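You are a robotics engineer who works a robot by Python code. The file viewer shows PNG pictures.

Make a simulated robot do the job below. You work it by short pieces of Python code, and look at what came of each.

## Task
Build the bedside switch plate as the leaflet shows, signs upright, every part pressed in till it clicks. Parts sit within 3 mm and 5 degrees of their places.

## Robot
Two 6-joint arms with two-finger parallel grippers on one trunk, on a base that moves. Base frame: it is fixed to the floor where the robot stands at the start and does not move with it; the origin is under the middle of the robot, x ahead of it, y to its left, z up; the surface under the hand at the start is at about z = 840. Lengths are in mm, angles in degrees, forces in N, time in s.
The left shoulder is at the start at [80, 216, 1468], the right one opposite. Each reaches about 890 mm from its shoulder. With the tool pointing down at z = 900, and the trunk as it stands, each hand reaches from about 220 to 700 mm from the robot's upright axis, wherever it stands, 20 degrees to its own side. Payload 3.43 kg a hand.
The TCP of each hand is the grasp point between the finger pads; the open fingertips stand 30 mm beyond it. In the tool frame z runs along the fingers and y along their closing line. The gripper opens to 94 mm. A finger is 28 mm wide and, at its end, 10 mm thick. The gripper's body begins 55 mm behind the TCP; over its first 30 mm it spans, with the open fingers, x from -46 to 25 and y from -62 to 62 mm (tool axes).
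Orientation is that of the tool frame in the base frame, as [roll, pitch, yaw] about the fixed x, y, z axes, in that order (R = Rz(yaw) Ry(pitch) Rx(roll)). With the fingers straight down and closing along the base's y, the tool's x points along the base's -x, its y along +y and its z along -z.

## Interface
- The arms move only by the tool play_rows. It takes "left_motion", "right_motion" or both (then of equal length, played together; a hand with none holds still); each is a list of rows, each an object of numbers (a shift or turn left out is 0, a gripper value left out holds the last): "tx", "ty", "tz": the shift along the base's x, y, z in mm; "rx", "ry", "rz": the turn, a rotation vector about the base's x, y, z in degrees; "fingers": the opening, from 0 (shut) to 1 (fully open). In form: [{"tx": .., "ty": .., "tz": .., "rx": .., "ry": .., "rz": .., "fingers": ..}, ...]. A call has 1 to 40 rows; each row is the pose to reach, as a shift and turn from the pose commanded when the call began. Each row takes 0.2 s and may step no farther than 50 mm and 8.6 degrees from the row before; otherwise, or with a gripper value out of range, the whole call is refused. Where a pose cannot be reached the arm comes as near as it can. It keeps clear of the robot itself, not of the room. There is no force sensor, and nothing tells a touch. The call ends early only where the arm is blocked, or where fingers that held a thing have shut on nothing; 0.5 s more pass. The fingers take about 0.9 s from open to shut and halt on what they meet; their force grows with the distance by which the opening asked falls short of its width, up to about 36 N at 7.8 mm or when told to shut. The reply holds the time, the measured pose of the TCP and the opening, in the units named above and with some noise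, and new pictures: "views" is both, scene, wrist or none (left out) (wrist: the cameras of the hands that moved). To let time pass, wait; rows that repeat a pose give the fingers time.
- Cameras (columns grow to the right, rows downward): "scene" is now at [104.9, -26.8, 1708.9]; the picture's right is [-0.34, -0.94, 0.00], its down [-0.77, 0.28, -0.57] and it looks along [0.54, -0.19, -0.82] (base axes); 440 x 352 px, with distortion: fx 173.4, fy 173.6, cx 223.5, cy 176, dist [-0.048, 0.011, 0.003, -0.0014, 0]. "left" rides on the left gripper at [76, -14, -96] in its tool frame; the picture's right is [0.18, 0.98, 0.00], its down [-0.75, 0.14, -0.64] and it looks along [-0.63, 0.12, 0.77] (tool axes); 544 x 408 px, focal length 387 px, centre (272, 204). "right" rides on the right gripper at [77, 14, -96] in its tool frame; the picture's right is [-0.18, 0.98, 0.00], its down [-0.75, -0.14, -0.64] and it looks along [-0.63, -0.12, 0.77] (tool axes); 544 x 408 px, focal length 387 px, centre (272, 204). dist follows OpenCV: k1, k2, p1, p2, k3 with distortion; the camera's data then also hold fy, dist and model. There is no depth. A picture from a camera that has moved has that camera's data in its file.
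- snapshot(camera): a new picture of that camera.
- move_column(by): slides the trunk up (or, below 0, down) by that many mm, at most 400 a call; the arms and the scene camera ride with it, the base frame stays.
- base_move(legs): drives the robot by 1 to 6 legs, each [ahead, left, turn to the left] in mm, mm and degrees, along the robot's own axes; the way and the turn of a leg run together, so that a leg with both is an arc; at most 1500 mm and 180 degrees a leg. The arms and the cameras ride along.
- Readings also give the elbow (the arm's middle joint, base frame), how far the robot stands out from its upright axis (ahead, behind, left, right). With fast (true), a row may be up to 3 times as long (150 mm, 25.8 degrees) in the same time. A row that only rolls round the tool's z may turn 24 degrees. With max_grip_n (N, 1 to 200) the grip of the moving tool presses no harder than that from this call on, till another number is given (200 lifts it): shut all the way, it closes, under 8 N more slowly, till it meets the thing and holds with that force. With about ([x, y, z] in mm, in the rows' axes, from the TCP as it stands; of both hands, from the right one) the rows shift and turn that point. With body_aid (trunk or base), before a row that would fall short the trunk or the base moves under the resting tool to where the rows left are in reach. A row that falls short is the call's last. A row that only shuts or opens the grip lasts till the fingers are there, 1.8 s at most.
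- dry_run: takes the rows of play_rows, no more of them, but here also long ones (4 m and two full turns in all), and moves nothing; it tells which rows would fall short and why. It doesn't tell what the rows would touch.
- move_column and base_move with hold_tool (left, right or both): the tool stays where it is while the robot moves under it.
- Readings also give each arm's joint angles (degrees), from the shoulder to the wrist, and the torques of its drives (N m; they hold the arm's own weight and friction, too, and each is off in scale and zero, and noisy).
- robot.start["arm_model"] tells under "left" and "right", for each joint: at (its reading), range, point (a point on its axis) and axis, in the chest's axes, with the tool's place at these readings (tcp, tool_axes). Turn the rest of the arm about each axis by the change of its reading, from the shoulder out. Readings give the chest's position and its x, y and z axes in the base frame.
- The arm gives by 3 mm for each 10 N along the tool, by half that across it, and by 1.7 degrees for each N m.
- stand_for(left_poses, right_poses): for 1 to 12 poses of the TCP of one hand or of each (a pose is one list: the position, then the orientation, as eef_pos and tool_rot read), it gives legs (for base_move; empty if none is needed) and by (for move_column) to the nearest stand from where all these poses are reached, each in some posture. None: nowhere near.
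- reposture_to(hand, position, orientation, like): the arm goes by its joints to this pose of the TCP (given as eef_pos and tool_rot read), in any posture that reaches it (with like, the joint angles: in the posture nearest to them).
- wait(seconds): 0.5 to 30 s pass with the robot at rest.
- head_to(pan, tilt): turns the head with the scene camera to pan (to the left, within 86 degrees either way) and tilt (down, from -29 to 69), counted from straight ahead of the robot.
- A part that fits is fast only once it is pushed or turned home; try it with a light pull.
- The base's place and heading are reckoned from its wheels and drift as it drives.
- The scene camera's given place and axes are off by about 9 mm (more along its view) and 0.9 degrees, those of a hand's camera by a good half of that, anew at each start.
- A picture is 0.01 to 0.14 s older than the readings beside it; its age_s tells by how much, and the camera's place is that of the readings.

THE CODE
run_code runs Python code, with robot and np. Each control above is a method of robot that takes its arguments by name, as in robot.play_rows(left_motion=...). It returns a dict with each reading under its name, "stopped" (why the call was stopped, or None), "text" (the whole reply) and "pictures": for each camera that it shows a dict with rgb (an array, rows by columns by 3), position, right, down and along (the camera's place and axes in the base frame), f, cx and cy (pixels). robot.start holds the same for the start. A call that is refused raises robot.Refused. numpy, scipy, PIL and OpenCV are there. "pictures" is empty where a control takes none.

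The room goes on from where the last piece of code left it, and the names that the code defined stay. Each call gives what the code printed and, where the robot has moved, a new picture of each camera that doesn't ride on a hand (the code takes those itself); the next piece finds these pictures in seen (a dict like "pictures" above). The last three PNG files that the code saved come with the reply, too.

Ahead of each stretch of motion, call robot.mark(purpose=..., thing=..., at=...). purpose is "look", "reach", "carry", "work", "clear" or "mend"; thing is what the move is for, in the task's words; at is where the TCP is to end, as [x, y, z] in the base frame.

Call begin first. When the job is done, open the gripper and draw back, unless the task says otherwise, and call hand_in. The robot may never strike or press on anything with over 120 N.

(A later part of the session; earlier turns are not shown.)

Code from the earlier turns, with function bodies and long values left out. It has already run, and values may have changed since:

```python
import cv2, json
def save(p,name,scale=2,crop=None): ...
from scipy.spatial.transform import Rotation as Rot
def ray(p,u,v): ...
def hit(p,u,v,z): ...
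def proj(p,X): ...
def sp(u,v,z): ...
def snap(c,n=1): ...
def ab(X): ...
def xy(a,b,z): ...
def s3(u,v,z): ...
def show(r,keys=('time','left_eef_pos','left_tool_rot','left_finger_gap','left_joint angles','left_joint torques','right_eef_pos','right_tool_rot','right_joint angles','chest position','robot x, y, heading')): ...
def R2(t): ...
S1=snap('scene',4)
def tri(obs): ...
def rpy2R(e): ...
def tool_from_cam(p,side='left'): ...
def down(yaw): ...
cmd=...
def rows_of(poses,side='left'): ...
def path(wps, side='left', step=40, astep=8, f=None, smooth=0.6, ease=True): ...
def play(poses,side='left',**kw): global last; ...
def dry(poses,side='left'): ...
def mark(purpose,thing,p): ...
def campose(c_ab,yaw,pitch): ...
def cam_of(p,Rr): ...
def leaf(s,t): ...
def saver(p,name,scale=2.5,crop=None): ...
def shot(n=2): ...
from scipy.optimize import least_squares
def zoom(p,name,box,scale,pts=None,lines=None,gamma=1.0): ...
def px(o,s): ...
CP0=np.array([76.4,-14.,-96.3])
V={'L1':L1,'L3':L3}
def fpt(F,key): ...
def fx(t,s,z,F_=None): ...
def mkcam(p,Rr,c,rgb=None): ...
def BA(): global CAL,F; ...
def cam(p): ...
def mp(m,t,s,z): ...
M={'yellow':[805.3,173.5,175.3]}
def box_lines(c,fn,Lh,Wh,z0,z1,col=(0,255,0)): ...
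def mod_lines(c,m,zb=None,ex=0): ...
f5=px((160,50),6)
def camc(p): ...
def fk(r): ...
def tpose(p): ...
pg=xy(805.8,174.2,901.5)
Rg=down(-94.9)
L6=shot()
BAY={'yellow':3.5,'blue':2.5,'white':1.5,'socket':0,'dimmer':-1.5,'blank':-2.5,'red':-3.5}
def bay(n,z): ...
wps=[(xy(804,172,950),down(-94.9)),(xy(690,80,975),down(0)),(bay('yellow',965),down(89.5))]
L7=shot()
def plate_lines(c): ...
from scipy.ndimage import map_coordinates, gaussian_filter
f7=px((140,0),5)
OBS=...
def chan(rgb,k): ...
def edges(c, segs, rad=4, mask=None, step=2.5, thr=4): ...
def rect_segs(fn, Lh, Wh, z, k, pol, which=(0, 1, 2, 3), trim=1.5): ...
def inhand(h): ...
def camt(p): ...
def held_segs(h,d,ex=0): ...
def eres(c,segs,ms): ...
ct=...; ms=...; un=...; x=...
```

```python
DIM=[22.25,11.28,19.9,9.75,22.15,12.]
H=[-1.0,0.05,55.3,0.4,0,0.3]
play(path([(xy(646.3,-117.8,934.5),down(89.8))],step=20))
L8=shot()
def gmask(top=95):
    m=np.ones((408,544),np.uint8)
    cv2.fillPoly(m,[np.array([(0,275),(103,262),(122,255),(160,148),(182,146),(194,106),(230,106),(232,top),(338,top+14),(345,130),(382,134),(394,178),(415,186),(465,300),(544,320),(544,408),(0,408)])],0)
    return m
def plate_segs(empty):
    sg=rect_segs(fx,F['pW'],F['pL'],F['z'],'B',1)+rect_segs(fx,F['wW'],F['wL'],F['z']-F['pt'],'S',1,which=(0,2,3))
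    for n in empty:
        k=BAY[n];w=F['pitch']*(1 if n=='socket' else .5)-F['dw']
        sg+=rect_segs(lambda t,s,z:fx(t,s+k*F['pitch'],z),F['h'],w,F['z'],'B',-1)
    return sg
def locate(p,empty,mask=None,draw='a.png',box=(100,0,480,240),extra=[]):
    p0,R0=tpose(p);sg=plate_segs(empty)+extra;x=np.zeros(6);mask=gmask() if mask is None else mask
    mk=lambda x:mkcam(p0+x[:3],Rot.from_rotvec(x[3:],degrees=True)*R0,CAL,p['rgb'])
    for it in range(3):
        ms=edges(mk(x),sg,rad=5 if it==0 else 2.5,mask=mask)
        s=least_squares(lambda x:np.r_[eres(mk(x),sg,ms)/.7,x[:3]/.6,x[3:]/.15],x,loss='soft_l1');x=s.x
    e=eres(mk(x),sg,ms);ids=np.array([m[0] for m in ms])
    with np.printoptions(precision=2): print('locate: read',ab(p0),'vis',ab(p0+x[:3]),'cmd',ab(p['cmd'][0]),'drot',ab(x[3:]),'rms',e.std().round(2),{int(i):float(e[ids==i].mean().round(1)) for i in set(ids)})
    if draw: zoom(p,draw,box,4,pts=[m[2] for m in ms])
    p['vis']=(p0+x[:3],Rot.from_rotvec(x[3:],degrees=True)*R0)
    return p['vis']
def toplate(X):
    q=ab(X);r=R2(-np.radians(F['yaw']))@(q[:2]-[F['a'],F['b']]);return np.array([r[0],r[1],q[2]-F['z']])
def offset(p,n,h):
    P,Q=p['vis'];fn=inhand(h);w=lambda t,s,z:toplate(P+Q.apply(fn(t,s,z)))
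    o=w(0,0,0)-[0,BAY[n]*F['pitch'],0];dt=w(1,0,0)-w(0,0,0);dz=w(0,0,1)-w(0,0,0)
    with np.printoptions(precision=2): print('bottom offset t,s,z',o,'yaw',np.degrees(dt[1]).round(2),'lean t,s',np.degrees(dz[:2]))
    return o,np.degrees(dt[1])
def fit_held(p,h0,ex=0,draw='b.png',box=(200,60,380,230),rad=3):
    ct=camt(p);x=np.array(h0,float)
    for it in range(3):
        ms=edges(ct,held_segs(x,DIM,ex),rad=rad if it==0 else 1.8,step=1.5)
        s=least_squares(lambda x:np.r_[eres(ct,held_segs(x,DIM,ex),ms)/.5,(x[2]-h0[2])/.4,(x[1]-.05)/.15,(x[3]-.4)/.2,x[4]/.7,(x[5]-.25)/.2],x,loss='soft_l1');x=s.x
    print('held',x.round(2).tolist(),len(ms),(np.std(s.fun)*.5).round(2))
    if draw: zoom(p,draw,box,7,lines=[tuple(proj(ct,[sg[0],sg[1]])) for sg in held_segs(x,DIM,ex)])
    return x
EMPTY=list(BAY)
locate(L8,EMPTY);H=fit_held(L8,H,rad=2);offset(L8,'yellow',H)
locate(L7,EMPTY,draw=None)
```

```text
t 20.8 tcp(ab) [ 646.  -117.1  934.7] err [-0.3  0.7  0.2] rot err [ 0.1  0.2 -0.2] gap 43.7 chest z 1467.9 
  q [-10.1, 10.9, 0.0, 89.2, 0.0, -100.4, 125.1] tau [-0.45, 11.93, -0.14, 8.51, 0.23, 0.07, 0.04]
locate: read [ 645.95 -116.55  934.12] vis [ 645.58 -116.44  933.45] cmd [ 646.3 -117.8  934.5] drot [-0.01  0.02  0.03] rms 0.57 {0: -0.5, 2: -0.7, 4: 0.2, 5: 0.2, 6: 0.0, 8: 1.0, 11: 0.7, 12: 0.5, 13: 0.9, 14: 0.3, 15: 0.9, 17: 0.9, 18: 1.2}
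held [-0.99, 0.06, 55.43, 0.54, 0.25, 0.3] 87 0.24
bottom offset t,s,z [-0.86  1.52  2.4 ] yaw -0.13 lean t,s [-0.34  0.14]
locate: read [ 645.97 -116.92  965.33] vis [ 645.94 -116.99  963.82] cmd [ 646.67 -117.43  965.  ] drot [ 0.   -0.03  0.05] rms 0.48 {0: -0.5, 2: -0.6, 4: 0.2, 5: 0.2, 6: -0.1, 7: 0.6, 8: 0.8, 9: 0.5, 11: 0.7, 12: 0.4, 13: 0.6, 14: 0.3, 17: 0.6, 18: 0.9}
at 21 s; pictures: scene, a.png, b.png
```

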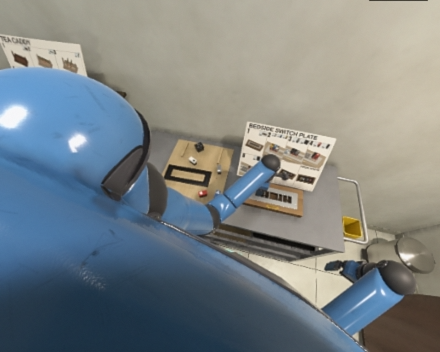

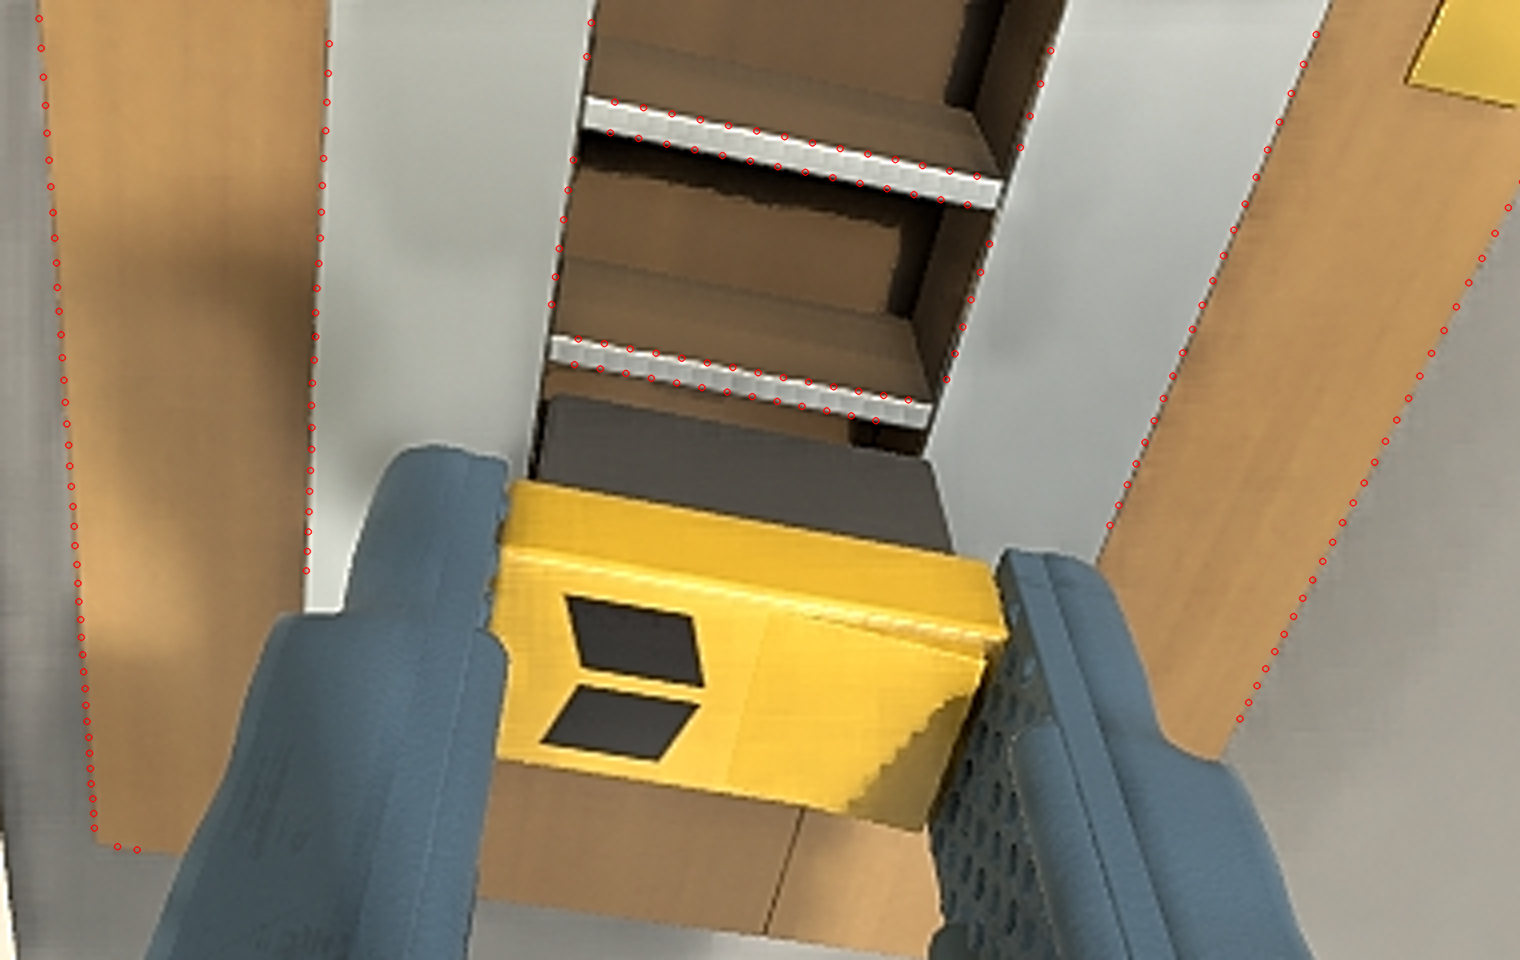

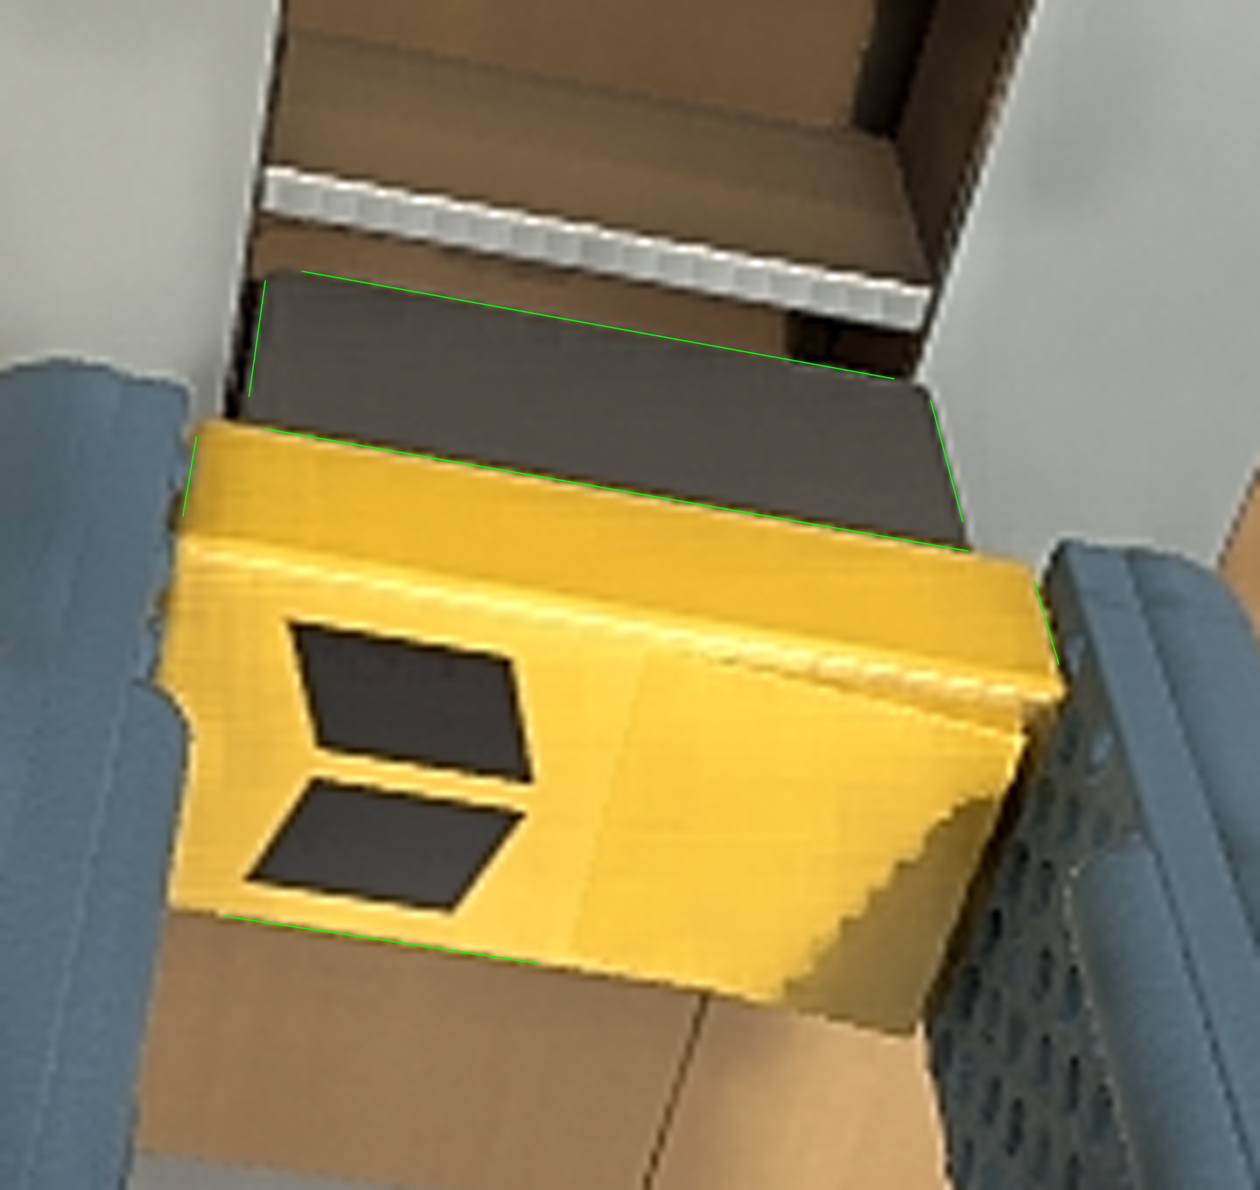

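```python
F['h']+=.3;F['dw']-=.3;F['pW']-=.25
def rel(da,db,dz,dyaw=0,f=None): return (cmd['left'][0]+xy(da,db,dz),Rot.from_euler('z',dyaw,degrees=True)*cmd['left'][1],f)
play([rel(.85,-1.5,-1.2,.1)])
L9=shot();locate(L9,EMPTY,box=(180,30,400,200));offset(L9,'yellow',H)
```

```text
t 21.3 tcp(ab) [ 645.8 -118.9  934.1] err [-1.4  0.4  0.8] rot err [ 0.1  0.2 -0.3] gap 43.7 chest z 1467.9 
  q [-10.2, 11.2, 0.0, 88.8, 0.0, -100.2, 125.2] tau [-1.11, 12.46, -0.35, 8.25, 0.23, 0.06, 0.08]
locate: read [ 646.55 -118.42  933.68] vis [ 646.17 -117.92  932.37] cmd [ 647.15 -119.3   933.3 ] drot [ 0.03 -0.04  0.03] rms 0.23 {0: -0.0, 2: -0.2, 4: 0.1, 5: 0.1, 6: 0.0, 8: 0.5, 11: -0.1, 12: -0.2, 13: 0.1, 14: -0.6, 15: -0.1, 17: 0.1, 18: 0.2}
bottom offset t,s,z [-0.18  0.07  1.32] yaw -0.13 lean t,s [-0.42  0.11]
at 21 s; pictures: scene, a.png
```

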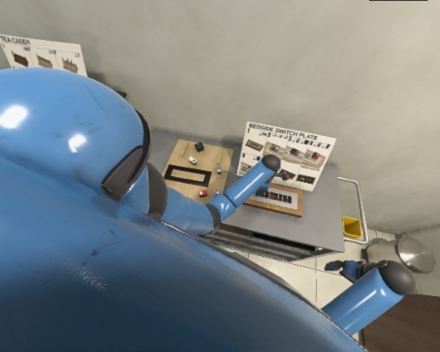

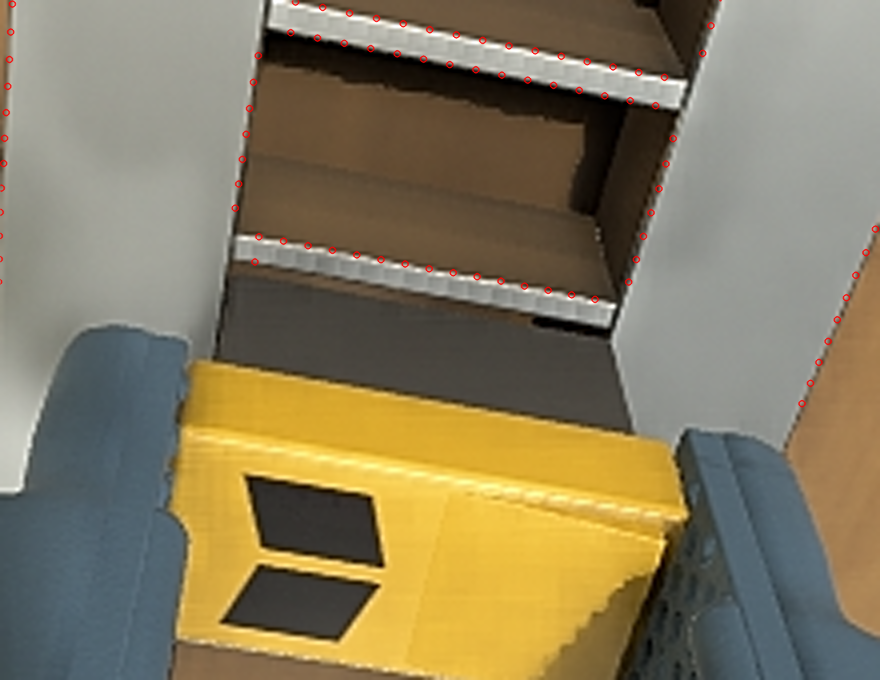

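```python
play([rel(.15,-.1,-2.5),rel(.15,-.1,-6)])
LA=shot();locate(LA,EMPTY[1:],box=(180,30,400,230));H=fit_held(LA,H,rad=2,draw=None);offset(LA,'yellow',H)
```

```text
t 22.0 tcp(ab) [ 645.3 -119.2  929.4] err [-2.   0.2  2.1] rot err [ 0.   0.1 -0.3] gap 43.7 chest z 1468.7 
  q [-10.2, 11.2, 0.0, 88.0, 0.0, -99.3, 125.2] tau [-1.01, 11.21, -0.25, 6.51, 0.3, 0.21, 0.04]
locate: read [ 646.42 -118.08  929.52] vis [ 646.35 -118.29  928.53] cmd [ 647.3 -119.4  927.3] drot [ 0.02 -0.04  0.03] rms 0.19 {0: 0.0, 2: -0.2, 4: 0.0, 5: 0.1, 6: -0.0, 7: -0.1, 8: -0.1, 9: 0.1, 10: -0.7, 11: -0.1, 13: 0.1, 14: 0.0}
held [-1.0, 0.09, 55.37, 0.49, 0.2, 0.32] 83 0.36
bottom offset t,s,z [ 0.08 -0.36 -2.46] yaw -0.14 lean t,s [-0.47  0.14]
at 22 s; pictures: scene, a.png
```

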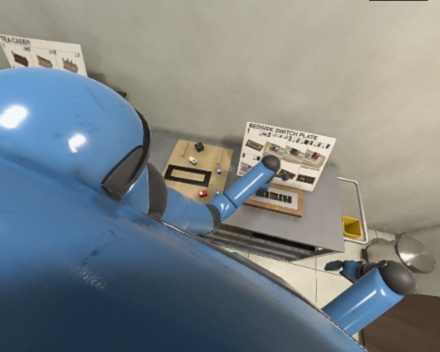

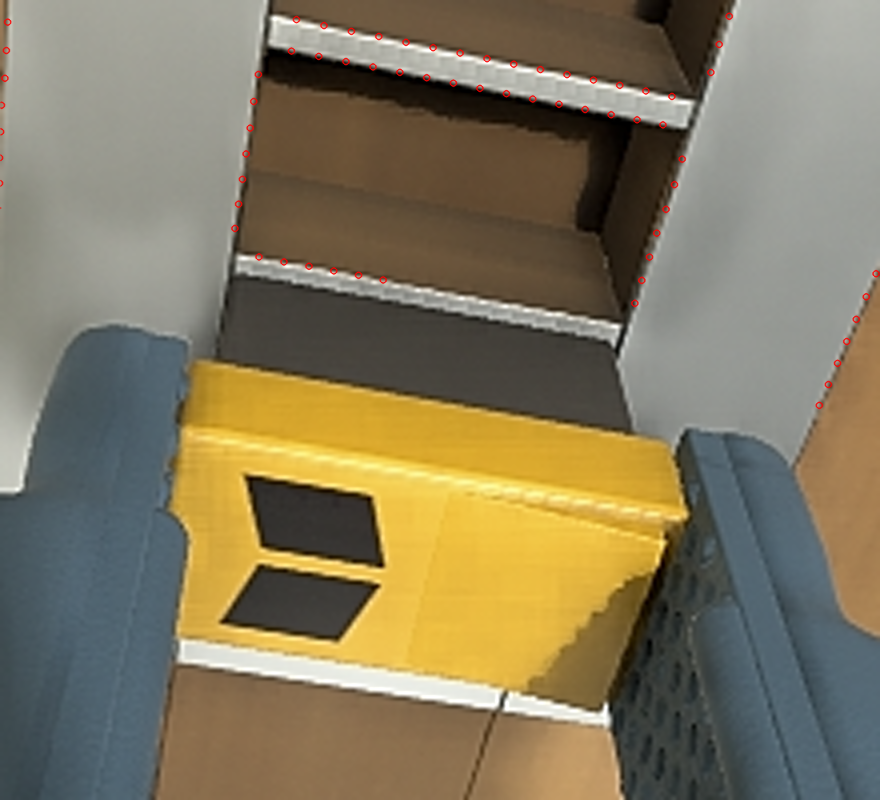

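```python
cc=CP0+CAL[:3];k=(H[2]-2.46-cc[2])/(H[2]-cc[2])
DIM=[d*k for d in DIM];H[:3]=cc+(H[:3]-cc)*k;print(k,DIM,H.round(2).tolist())
HY=H[1]
def fit_held(p,h0,ex=0,draw='b.png',box=(200,60,380,230),rad=3,sz=.4):
    ct=camt(p);x=np.array(h0,float)
    for it in range(3):
        ms=edges(ct,held_segs(x,DIM,ex),rad=rad if it==0 else 1.8,step=1.5)
        s=least_squares(lambda x:np.r_[eres(ct,held_segs(x,DIM,ex),ms)/.7,(x[2]-h0[2])/sz,(x[1]-HY)/.1,(x[3]-.45)/.15,(x[4]-.2)/.5,(x[5]-.3)/.15],x,loss='soft_l1');x=s.x
    print('held',x.round(2).tolist(),len(ms),(np.std(s.fun)*.7).round(2))
    if draw: zoom(p,draw,box,6,lines=[tuple(proj(ct,[sg[0],sg[1]])) for sg in held_segs(x,DIM,ex)])
    return x
offset(LA,'yellow',H)
print('board z',tpose(L6)[0][2]-H[2])
zoom(LA,'a.png',(220,70,360,140),10)
```

```text
0.9834297121247223 [np.float64(21.88131109477507), np.float64(11.093087152766866), np.float64(19.570251271281972), np.float64(9.588439693216042), np.float64(21.782968123562597), np.float64(11.801156545496667)] [0.31, -0.22, 52.91, 0.49, 0.2, 0.32]
bottom offset t,s,z [ 0.39 -1.67 -0.  ] yaw -0.14 lean t,s [-0.47  0.14]
board z 849.2957115198978
at 22 s; pictures: a.png
```

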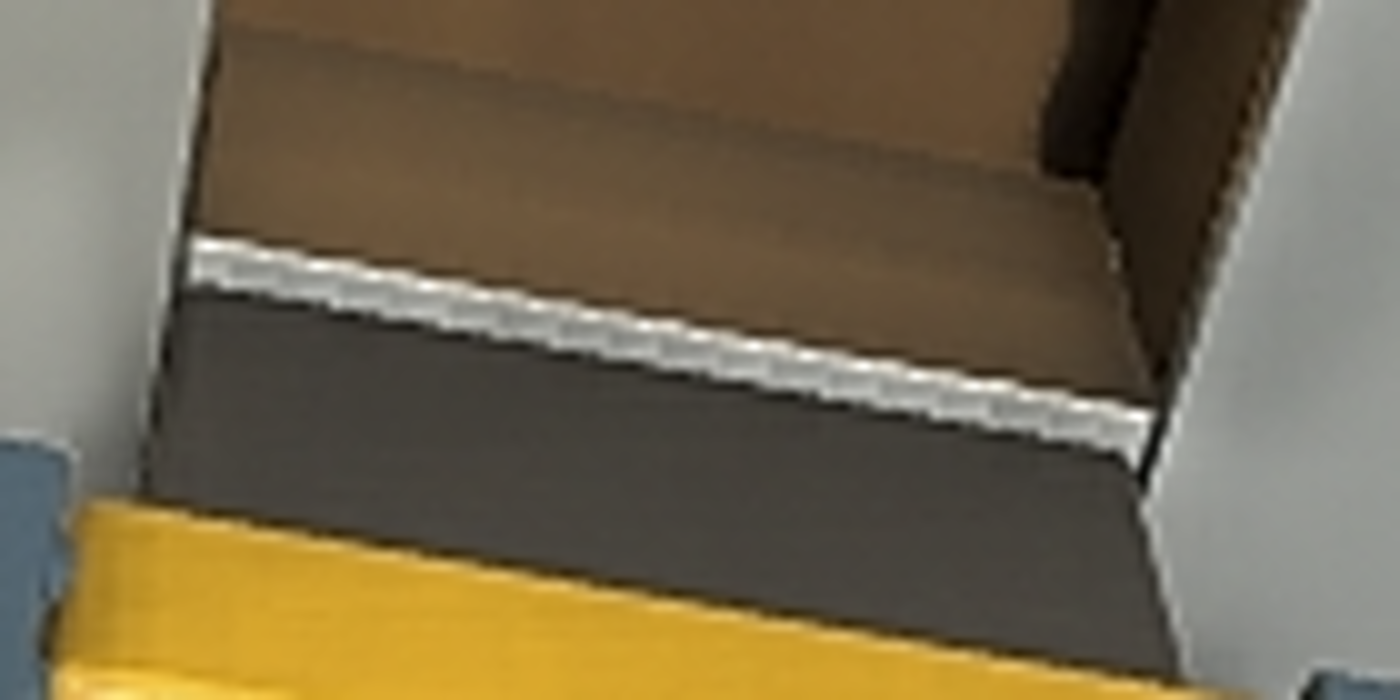

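```python
mark('mend','yellow switch',bay('yellow',921))
play([rel(-.2,.8,2.4),rel(-.35,1.65,2.4),rel(-.35,1.65,-1),rel(-.35,1.65,-5)])
LB_=shot();locate(LB_,EMPTY[1:],box=(180,30,400,230));offset(LB_,'yellow',H)
```

```text
t 23.1 tcp(ab) [ 646.2 -116.2  921.9] err [-0.8  1.5 -0.4] rot err [ 0.   0.2 -0.3] gap 43.7 chest z 1467.9 
  q [-10.0, 10.9, 0.0, 87.3, 0.1, -98.3, 125.0] tau [-1.53, 12.21, -0.5, 7.65, 0.19, -0.08, 0.14]
locate: read [ 646.69 -116.79  922.23] vis [ 646.16 -116.42  922.11] cmd [ 646.95 -117.75  922.3 ] drot [ 0.02 -0.05 -0.02] rms 0.17 {0: 0.1, 2: -0.2, 4: -0.0, 5: 0.1, 6: -0.2, 7: -0.1, 8: -0.0, 9: 0.2, 11: -0.1, 13: 0.2, 14: -0.0}
bottom offset t,s,z [ 0.12  0.17 -6.42] yaw -0.19 lean t,s [-0.39  0.16]
at 23 s; pictures: scene, a.png
```

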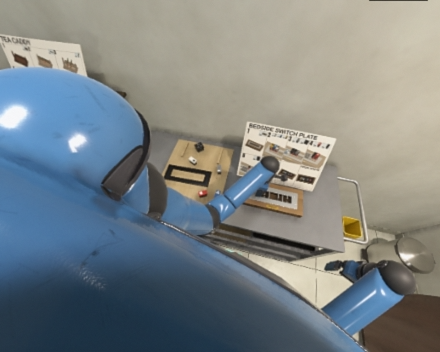

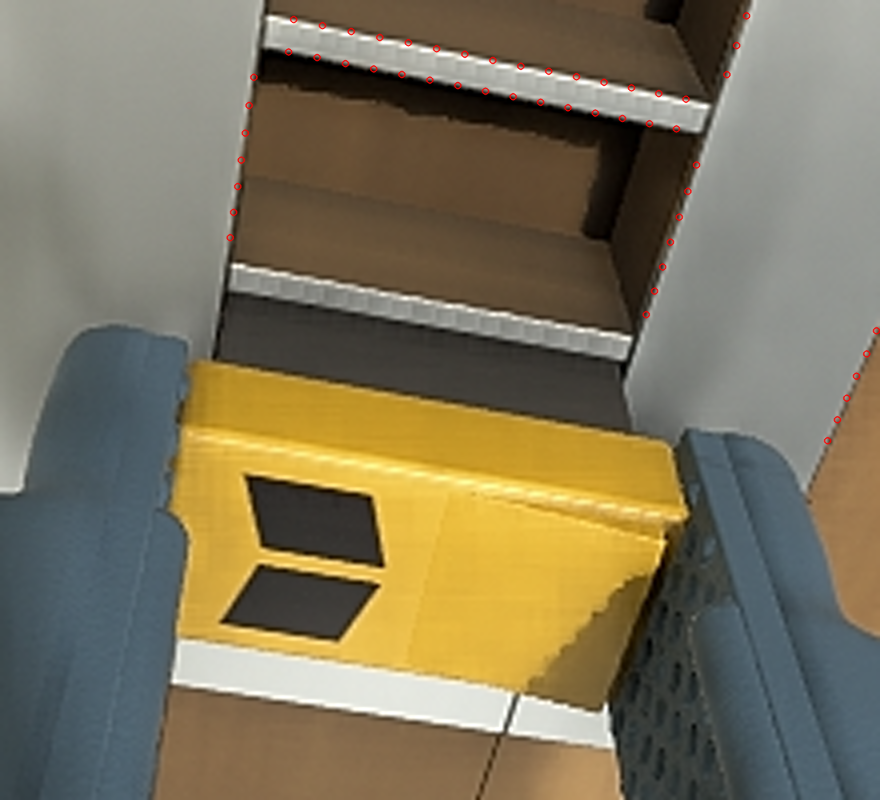

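```python
mark('work','yellow switch',bay('yellow',906.7))
def atz(z,f=None):
    p=cmd['left'][0].copy();p[2]=z;return (p,cmd['left'][1],f)
play([atz(915),atz(909),atz(905),atz(901.5)])
LC_=shot();locate(LC_,EMPTY[1:],box=(180,30,400,230));H2=fit_held(LC_,H,rad=2);offset(LC_,'yellow',H)
```

```text
t 24.2 tcp(ab) [ 646.4 -117.8  908.1] err [-0.6 -0.1  6.6] rot err [ 0.1  0.1 -0.3] gap 43.7 chest z 1468.6 
  q [-10.1, 11.1, 0.0, 84.2, 0.0, -95.4, 125.0] tau [-1.13, 8.81, -0.41, 4.35, 0.5, 0.64, 0.01]
locate: read [ 646.54 -116.73  907.57] vis [ 646.06 -116.56  906.73] cmd [ 646.95 -117.75  901.5 ] drot [ 0.06 -0.05  0.03] rms 0.21 {0: 0.3, 2: -0.2, 4: -0.0, 5: 0.1, 6: -0.2, 7: -0.2, 8: -0.0, 9: 0.3, 11: -0.2, 13: 0.3, 14: -0.0}
held [0.5, -0.19, 52.9, 0.45, 0.57, 0.32] 51 0.31
bottom offset t,s,z [  0.1    0.14 -21.8 ] yaw -0.16 lean t,s [-0.47  0.04]
at 24 s; pictures: scene, a.png, b.png
```

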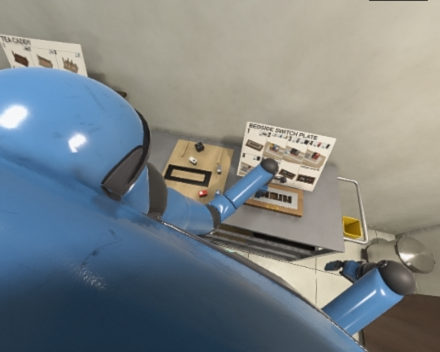

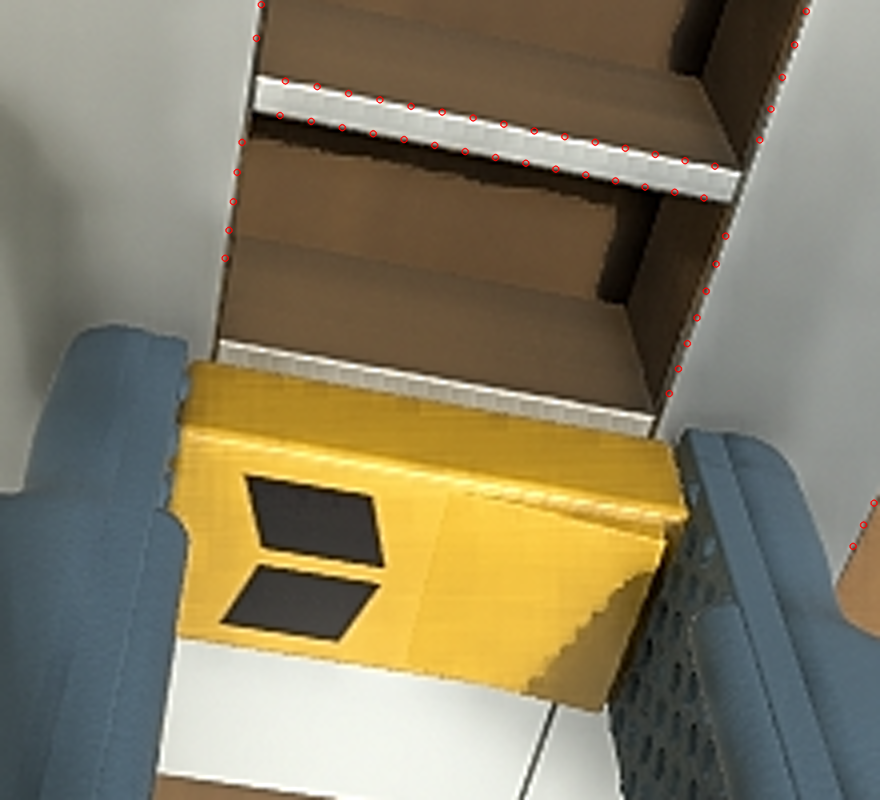

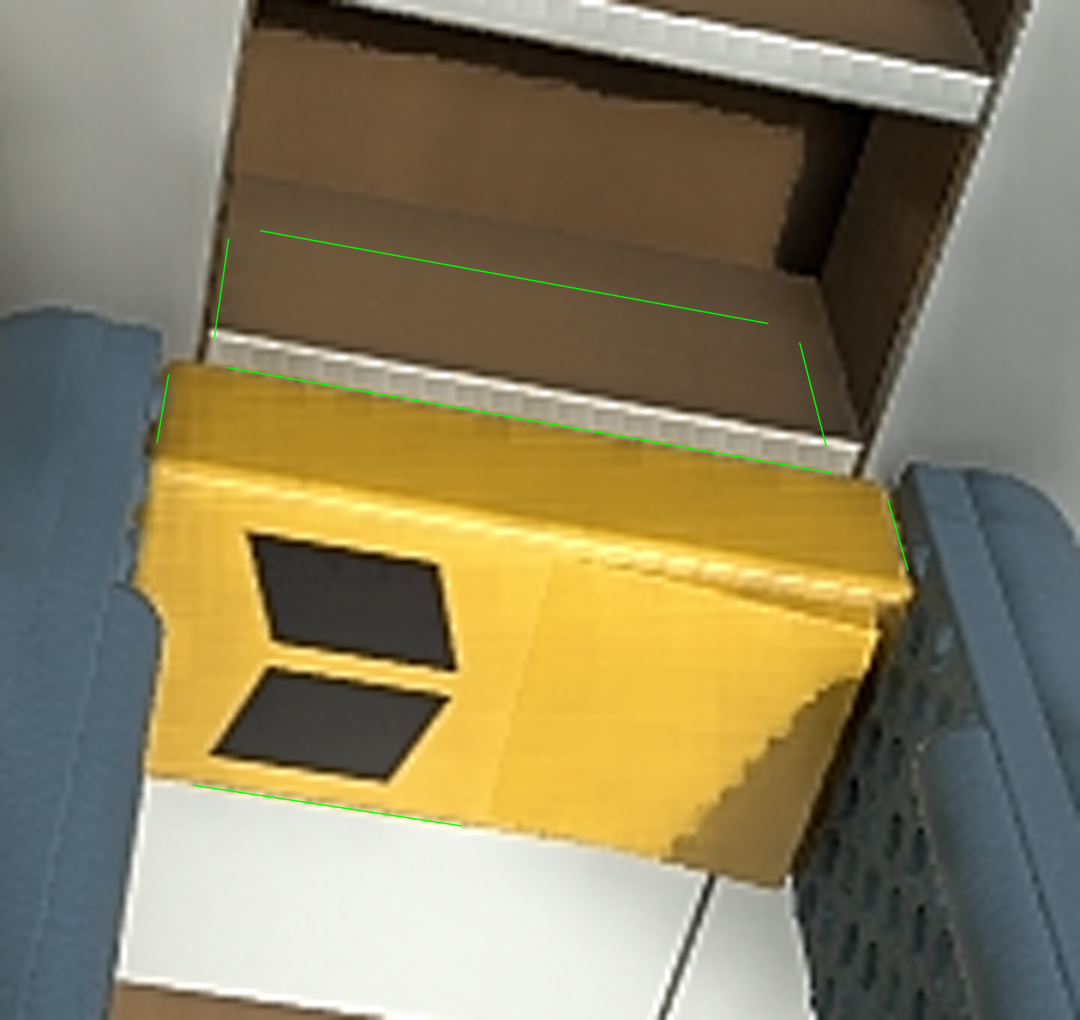

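```python
play([atz(906),atz(909.5)])
LD=shot();locate(LD,EMPTY[1:],box=(180,30,400,230));offset(LD,'yellow',H)
```

```text
t 24.8 tcp(ab) [ 646.3 -117.7  908.2] err [-0.6  0.  -1.3] rot err [ 0.1  0.1 -0.3] gap 43.7 chest z 1467.8 
  q [-10.2, 10.7, 0.0, 85.0, -0.1, -95.7, 125.1] tau [-1.73, 13.3, -0.51, 10.03, 0.42, -0.48, 0.11]
locate: read [ 646.47 -116.86  907.83] vis [ 646.02 -116.54  906.74] cmd [ 646.95 -117.75  909.5 ] drot [ 0.03 -0.07  0.03] rms 0.21 {0: 0.3, 2: -0.2, 4: -0.0, 5: 0.1, 6: -0.2, 7: -0.3, 8: -0.0, 9: 0.3, 11: -0.2, 13: 0.3, 14: -0.0}
bottom offset t,s,z [  0.07   0.15 -21.79] yaw -0.17 lean t,s [-0.5   0.06]
at 25 s; pictures: scene, a.png
```

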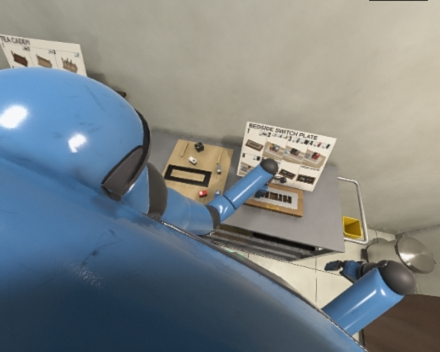

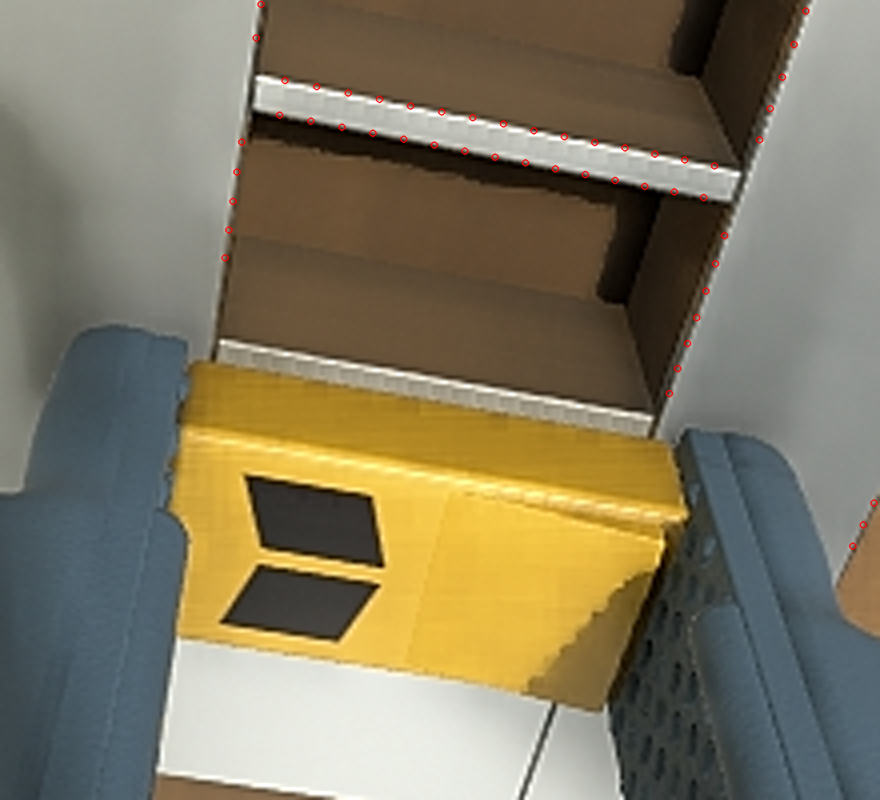

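```python
ZB=849.2
c7=mkcam(*L7['vis'],CAL)
e0,e1=ab(hit(c7,797/2.8,816/2.8,ZB)),ab(hit(c7,917/2.8,833/2.8,ZB));print(e0,e1,np.linalg.norm(e0-e1))
d=(e0-e1)/np.linalg.norm(e0-e1);cb=(e0+e1)/2+9.6*np.array([-d[1],d[0],0]);M['blue']=[cb[0],cb[1],np.degrees(np.arctan2(d[1],d[0]))];print(M['blue'])
s1=lambda u,v,z=880:ab(hit(S1,110+u/6-.5,90+v/6-.5,z))
off=np.array([805,174.5,880])-s1(606,402)
for n,u,v in [('blue',645,625),('white',497,421),('red',556,621),('dimmer',655,474),('socket',536,338)]: print(n,s1(u,v)+off)
assert np.linalg.norm((s1(645,625)+off)[:2]-cb[:2])<15
mark('clear','yellow switch',bay('yellow',940))
def chain(first,wps,**kw):
    sv=cmd['left'];cmd['left']=[first[-1][0],first[-1][1]]
    try: rest=path(wps,**kw)
    finally: cmd['left']=sv
    return first+rest
play([atz(907.8),atz(907.8,.68)])
def hover(n,z=925,back=0):
    m=M[n];return (mp(m,0,-back,z),down(m[2]+90))
mark('reach','blue switch',mp(M['blue'],0,0,902))
play(path([(bay('yellow',950),down(89.9)),(xy(600,60,955),hover('blue')[1]),hover('blue',926)],f=.68,step=45,astep=8.4))
LE=shot();zoom(LE,'a.png',(160,50,420,240),6)
```

```text
[605.1  71.1 849.2] [566.4  72.8 849.2] 38.727571590604896
[np.float64(586.1882086883304), np.float64(81.53066397617752), np.float64(-2.477430211286587)]
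blue [582.5  80.6 880. ]
white [760.  271.7 880. ]
red [569.3 156.6 880. ]
dimmer [734.3 108.2 880. ]
socket [867.6 265.  880. ]
t 25.7 tcp(ab) [ 644.9 -117.2  908.7] err [-2.1  0.6  0.9] rot err [ 0.1  0.1 -0.2] gap 63.4 chest z 1468.0 
  q [-10.2, 10.8, 0.0, 85.1, -0.1, -95.9, 125.2] tau [-0.69, 12.47, -0.24, 7.88, 0.24, -0.05, 0.04]
t 27.6 tcp(ab) [584.6  78.3 926.2] err [-1.6 -3.2  0.2] rot err [-0.2  0.1  0.1] gap 63.4 chest z 1467.9 
  q [15.7, -10.6, 0.0, 112.1, 0.1, -101.4, 97.3] tau [-1.35, 5.93, -0.33, 8.57, 0.17, -0.05, 0.1]
at 28 s; pictures: scene, a.png
```

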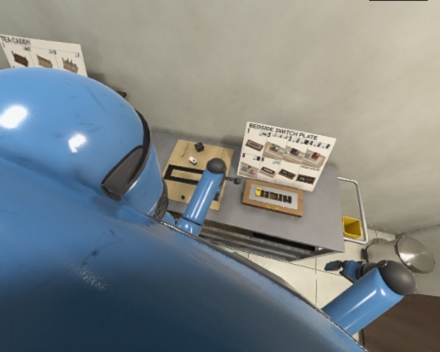

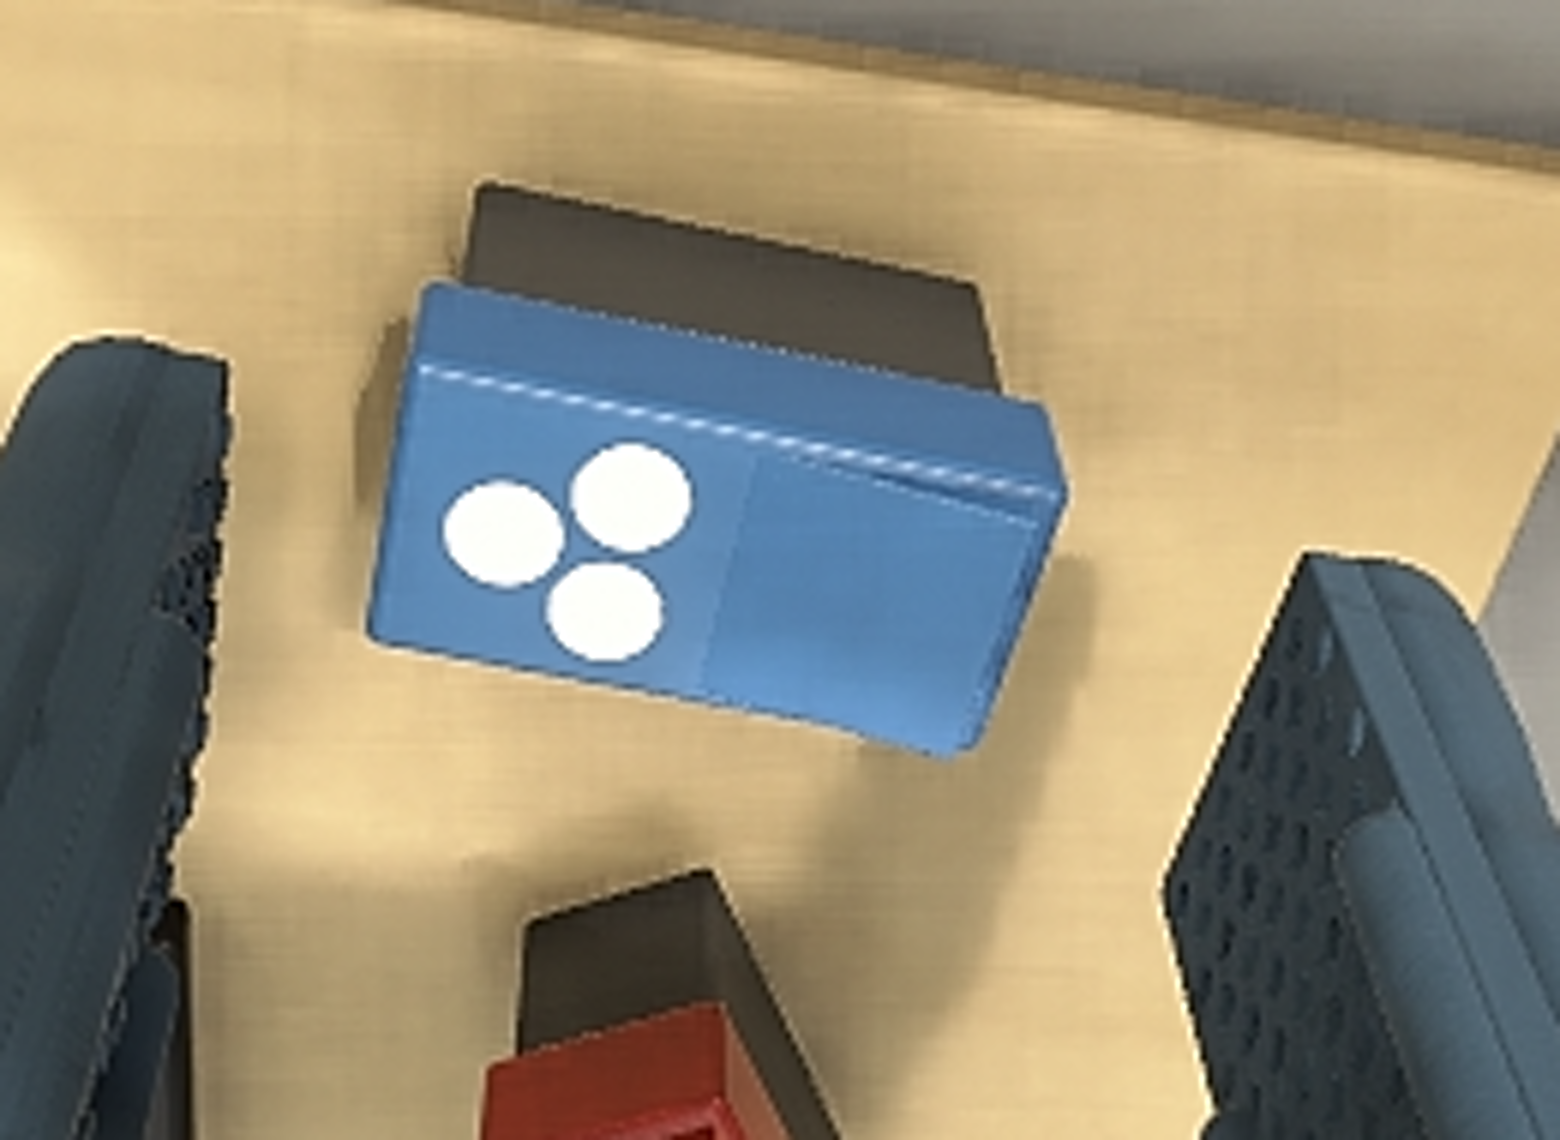

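```python
def board_segs(m,zb,ex=0):
    fn=lambda t,s,z:mp(m,t,s,zb+z);Lc,Wc,Lb,Wb,hb,hc=DIM;Wc+=ex;Wb+=ex;c0=fn(0,-Wb,hb/2);c1=fn(0,-Wc,hb+hc/2);c2=fn(0,0,hb+hc)
    return [(fn(Lb-2,-Wb,0),fn(-Lb+2,-Wb,0),c0,'C',0),(fn(Lb,-Wb,2),fn(Lb,-Wb,hb-6),c0,'C',0),(fn(-Lb,-Wb,2),fn(-Lb,-Wb,hb-6),c0,'C',0),
      (fn(Lb-1,-Wc,hb),fn(-Lb+1,-Wc,hb),c1,'C',0),(fn(Lc-2,Wc,hb+hc),fn(0,Wc,hb+hc),c1,'C',0),(fn(-Lc,-Wc,hb+2),fn(-Lc,-Wc,hb+hc-2),c1,'C',0),(fn(Lc,-Wc,hb+2),fn(Lc,-Wc,hb+hc-2),c1,'C',0),
      (fn(Lc,-Wc+2,hb+hc),fn(Lc,Wc-2,hb+hc),c2,'C',0),(fn(-Lc,-Wc+2,hb+hc),fn(-Lc,Wc-2,hb+hc),c2,'C',0)]
def init_board(p,u0,u1,ex=0):
    c=cam(p);e0,e1=ab(hit(c,*u0,ZB)),ab(hit(c,*u1,ZB));d=(e0-e1)/np.linalg.norm(e0-e1);cb=(e0+e1)/2+(DIM[3]+ex)*np.array([-d[1],d[0],0])
    print('edge len',np.linalg.norm(e0-e1).round(2));return [cb[0],cb[1],np.degrees(np.arctan2(d[1],d[0]))]
def fit_board(p,m0,ex=0,draw='b.png',box=(160,20,420,240)):
    c=cam(p);x=np.r_[m0,ZB]
    for it in range(3):
        ms=edges(c,board_segs(x[:3],x[3],ex),rad=2.5 if it==0 else 1.8,step=1.5)
        s=least_squares(lambda x:np.r_[eres(c,board_segs(x[:3],x[3],ex),ms)/.7,(x[3]-ZB)/.4],x,loss='soft_l1');x=s.x
    print('board fit',x.round(2).tolist(),len(ms),(np.std(s.fun)*.7).round(2),'tool',ab(tpose(p)[0]))
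    if draw: zoom(p,draw,box,4,lines=[tuple(proj(c,[sg[0],sg[1]])) for sg in board_segs(x[:3],x[3],ex)])
    assert np.std(s.fun)*.7<.6
    return list(x[:3])
def grip(n,p,f=.68,zg=902.6,gain=.6):
    m=M[n];P,Q=tpose(p);err=P-cmd['left'][0];dy=(Q*cmd['left'][1].inv()).as_rotvec(degrees=True)[2]
    pg=mp(m,0,0,zg)-gain*err;Rg=down(m[2]+90+.3-gain*dy)
    mark('reach',NAME[n],pg)
    play([(pg+[0,0,12],Rg,f),(pg+[0,0,3],Rg,f),(pg,Rg,f),(pg,Rg,0.)])
    q=shot();P,Q=tpose(q);h=np.r_[Q.inv().apply(mp(m,0,0,ZB)-P),.45,.2,.3];print('expected in hand',h);h[1]=HY
    return q,h
NAME={'yellow':'yellow switch','blue':'blue switch','white':'white switch','socket':'socket','dimmer':'dimmer','blank':'blank insert','red':'red switch'}
M['blue']=fit_board(LE,init_board(LE,f5(478,178),f5(977,283)))
cE=cam(LE);e0,e1=ab(hit(cE,*f5(526,918),ZB)),ab(hit(cE,*f5(712,866),ZB));d=(e0-e1)/np.linalg.norm(e0-e1);nn=np.array([-d[1],d[0],0]);cr=(e0+e1)/2+DIM[2]*nn
M['red']=[cr[0],cr[1],np.degrees(np.arctan2(nn[1],nn[0]))];print('red',M['red'],np.linalg.norm(e0-e1))
LF,H=grip('blue',LE);H=fit_held(LF,H,draw='c.png')
```

```text
edge len 39.31
board fit [586.09, 82.38, -3.86, 850.13] 112 0.4 tool [584.9  80.  927. ]
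red [np.float64(576.1353729742726), np.float64(156.3541550985255), np.float64(118.27217383335554)] 18.822371105175975
t 29.6 tcp(ab) [586.2  82.5 903.3] err [-0.7 -0.8  1.3] rot err [ 0.  -0.  -0.2] gap 43.7 chest z 1467.9 
  q [16.2, -10.6, 0.0, 107.8, 0.0, -97.3, 95.3] tau [-0.89, 5.51, -0.14, 7.94, 0.28, 0.12, 0.08]
expected in hand [ 0.5  0.1 53.9  0.5  0.2  0.3]
held [-0.01, -0.21, 53.79, 0.55, 0.05, 0.32] 85 0.23
at 30 s; pictures: scene, b.png, c.png
```

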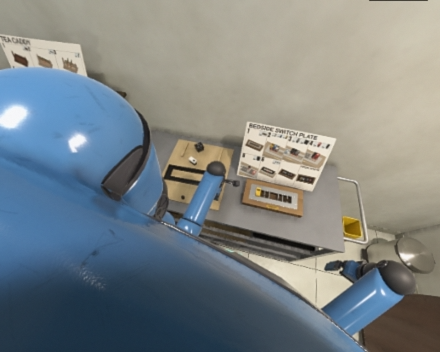

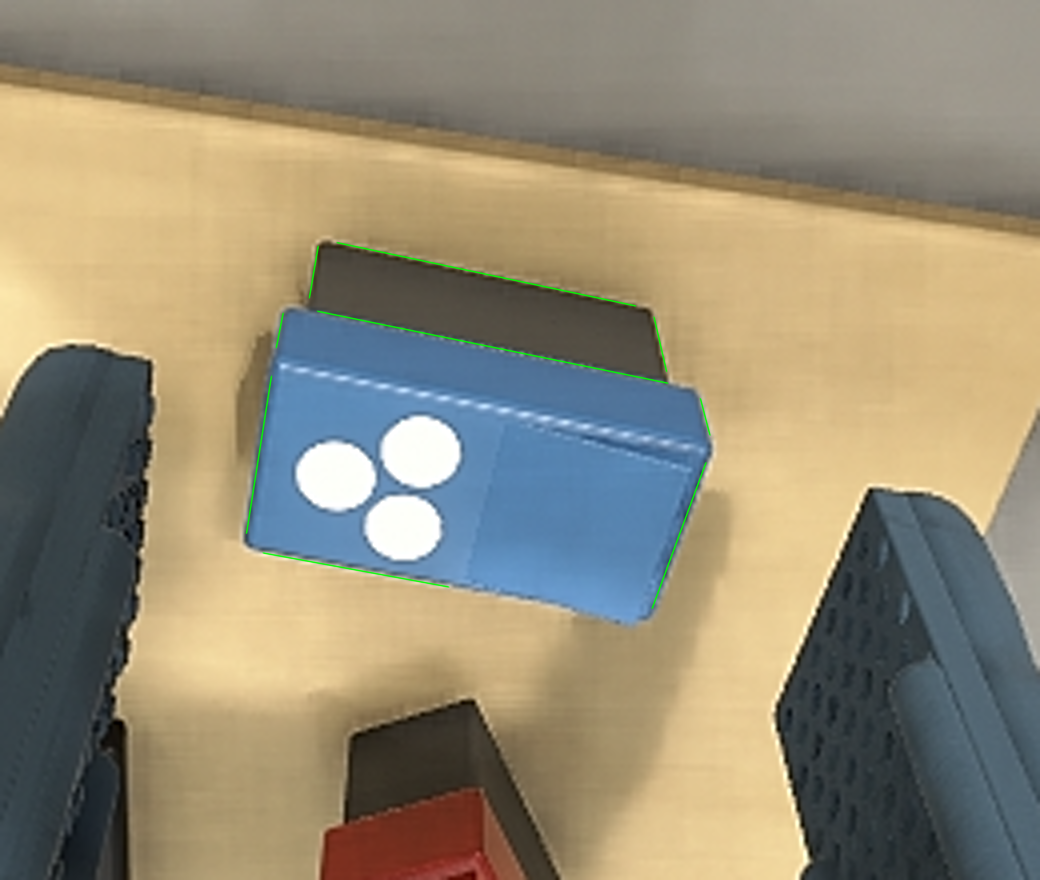

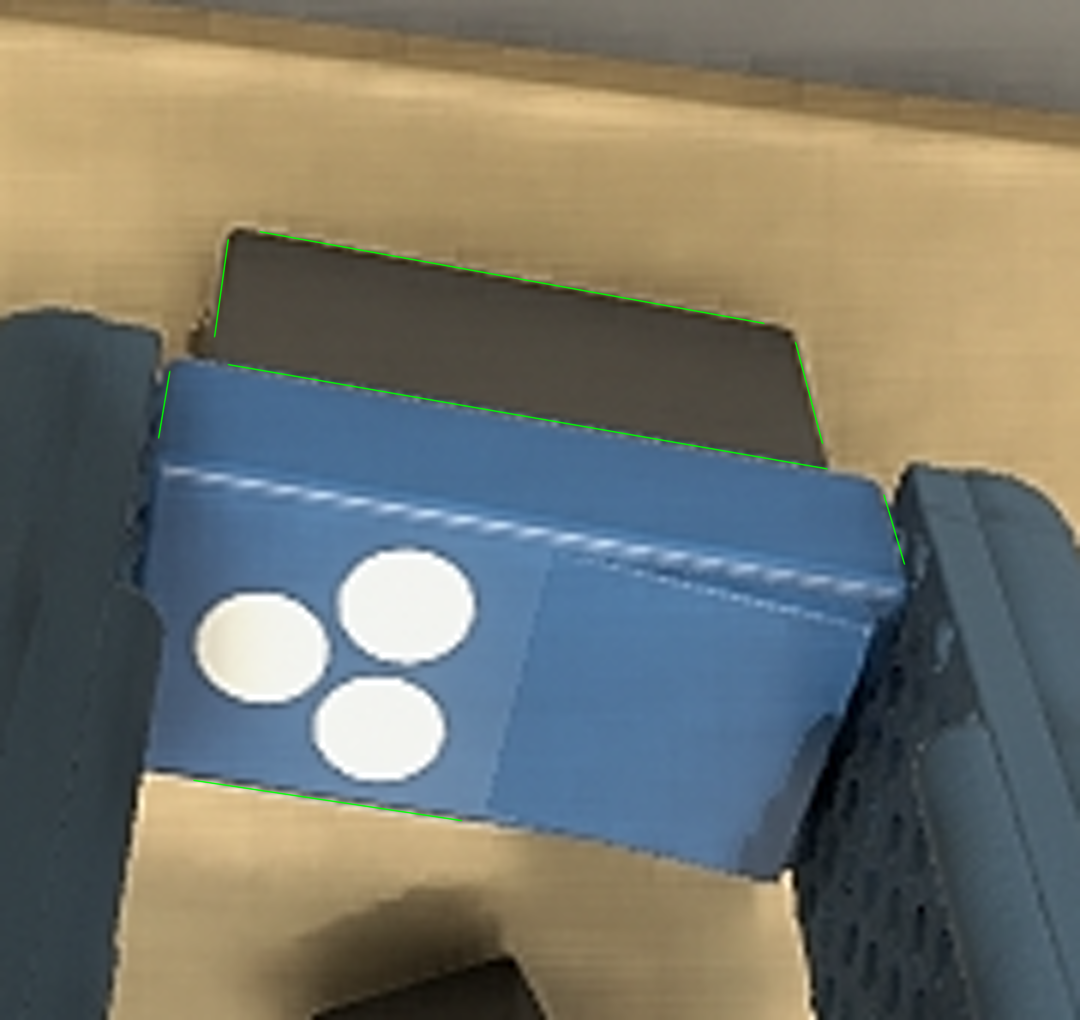

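```python
XO=3.6
pg=cmd['left'][0]+cmd['left'][1].apply([XO,0,0]);Rg=cmd['left'][1]
mark('mend','blue switch',pg)
play([(cmd['left'][0],Rg,.54),(pg,Rg,.54),(pg,Rg,.54),(pg,Rg,0.)])
LF=shot();h=H.copy();h[0]-=XO;H=fit_held(LF,h,draw='c.png',rad=3);print(ab(tpose(LF)[0]))
def grip(n,p,f=.68,zg=902.6,gain=.6):
    m=M[n];P,Q=tpose(p);err=P-cmd['left'][0];dy=(Q*cmd['left'][1].inv()).as_rotvec(degrees=True)[2]
    pg=mp(m,0,0 if n=='socket' else -XO,zg)-gain*err;Rg=down(m[2]+90+.3-gain*dy)
    mark('reach',NAME[n],pg)
    play([(pg+[0,0,14],Rg,f),(pg+[0,0,3],Rg,f),(pg,Rg,f),(pg,Rg,0.)])
    q=shot();P,Q=tpose(q);h=np.r_[Q.inv().apply(mp(m,0,0,ZB)-P),.45,.2,.3];print('expected in hand',h);h[1]=HY
    return q,h
```

```text
t 31.6 tcp(ab) [586.8  78.7 902.4] err [ 0.2 -1.   0.4] rot err [ 0.   0.1 -0.2] gap 43.7 chest z 1467.9 
  q [15.5, -10.4, 0.0, 107.5, 0.0, -97.1, 96.0] tau [-0.91, 5.71, -0.31, 7.86, 0.23, 0.05, 0.08]
held [-3.55, -0.23, 53.15, 0.5, 0.3, 0.29] 84 0.32
[586.7  79.3 902.6]
at 32 s; pictures: scene, c.png
```

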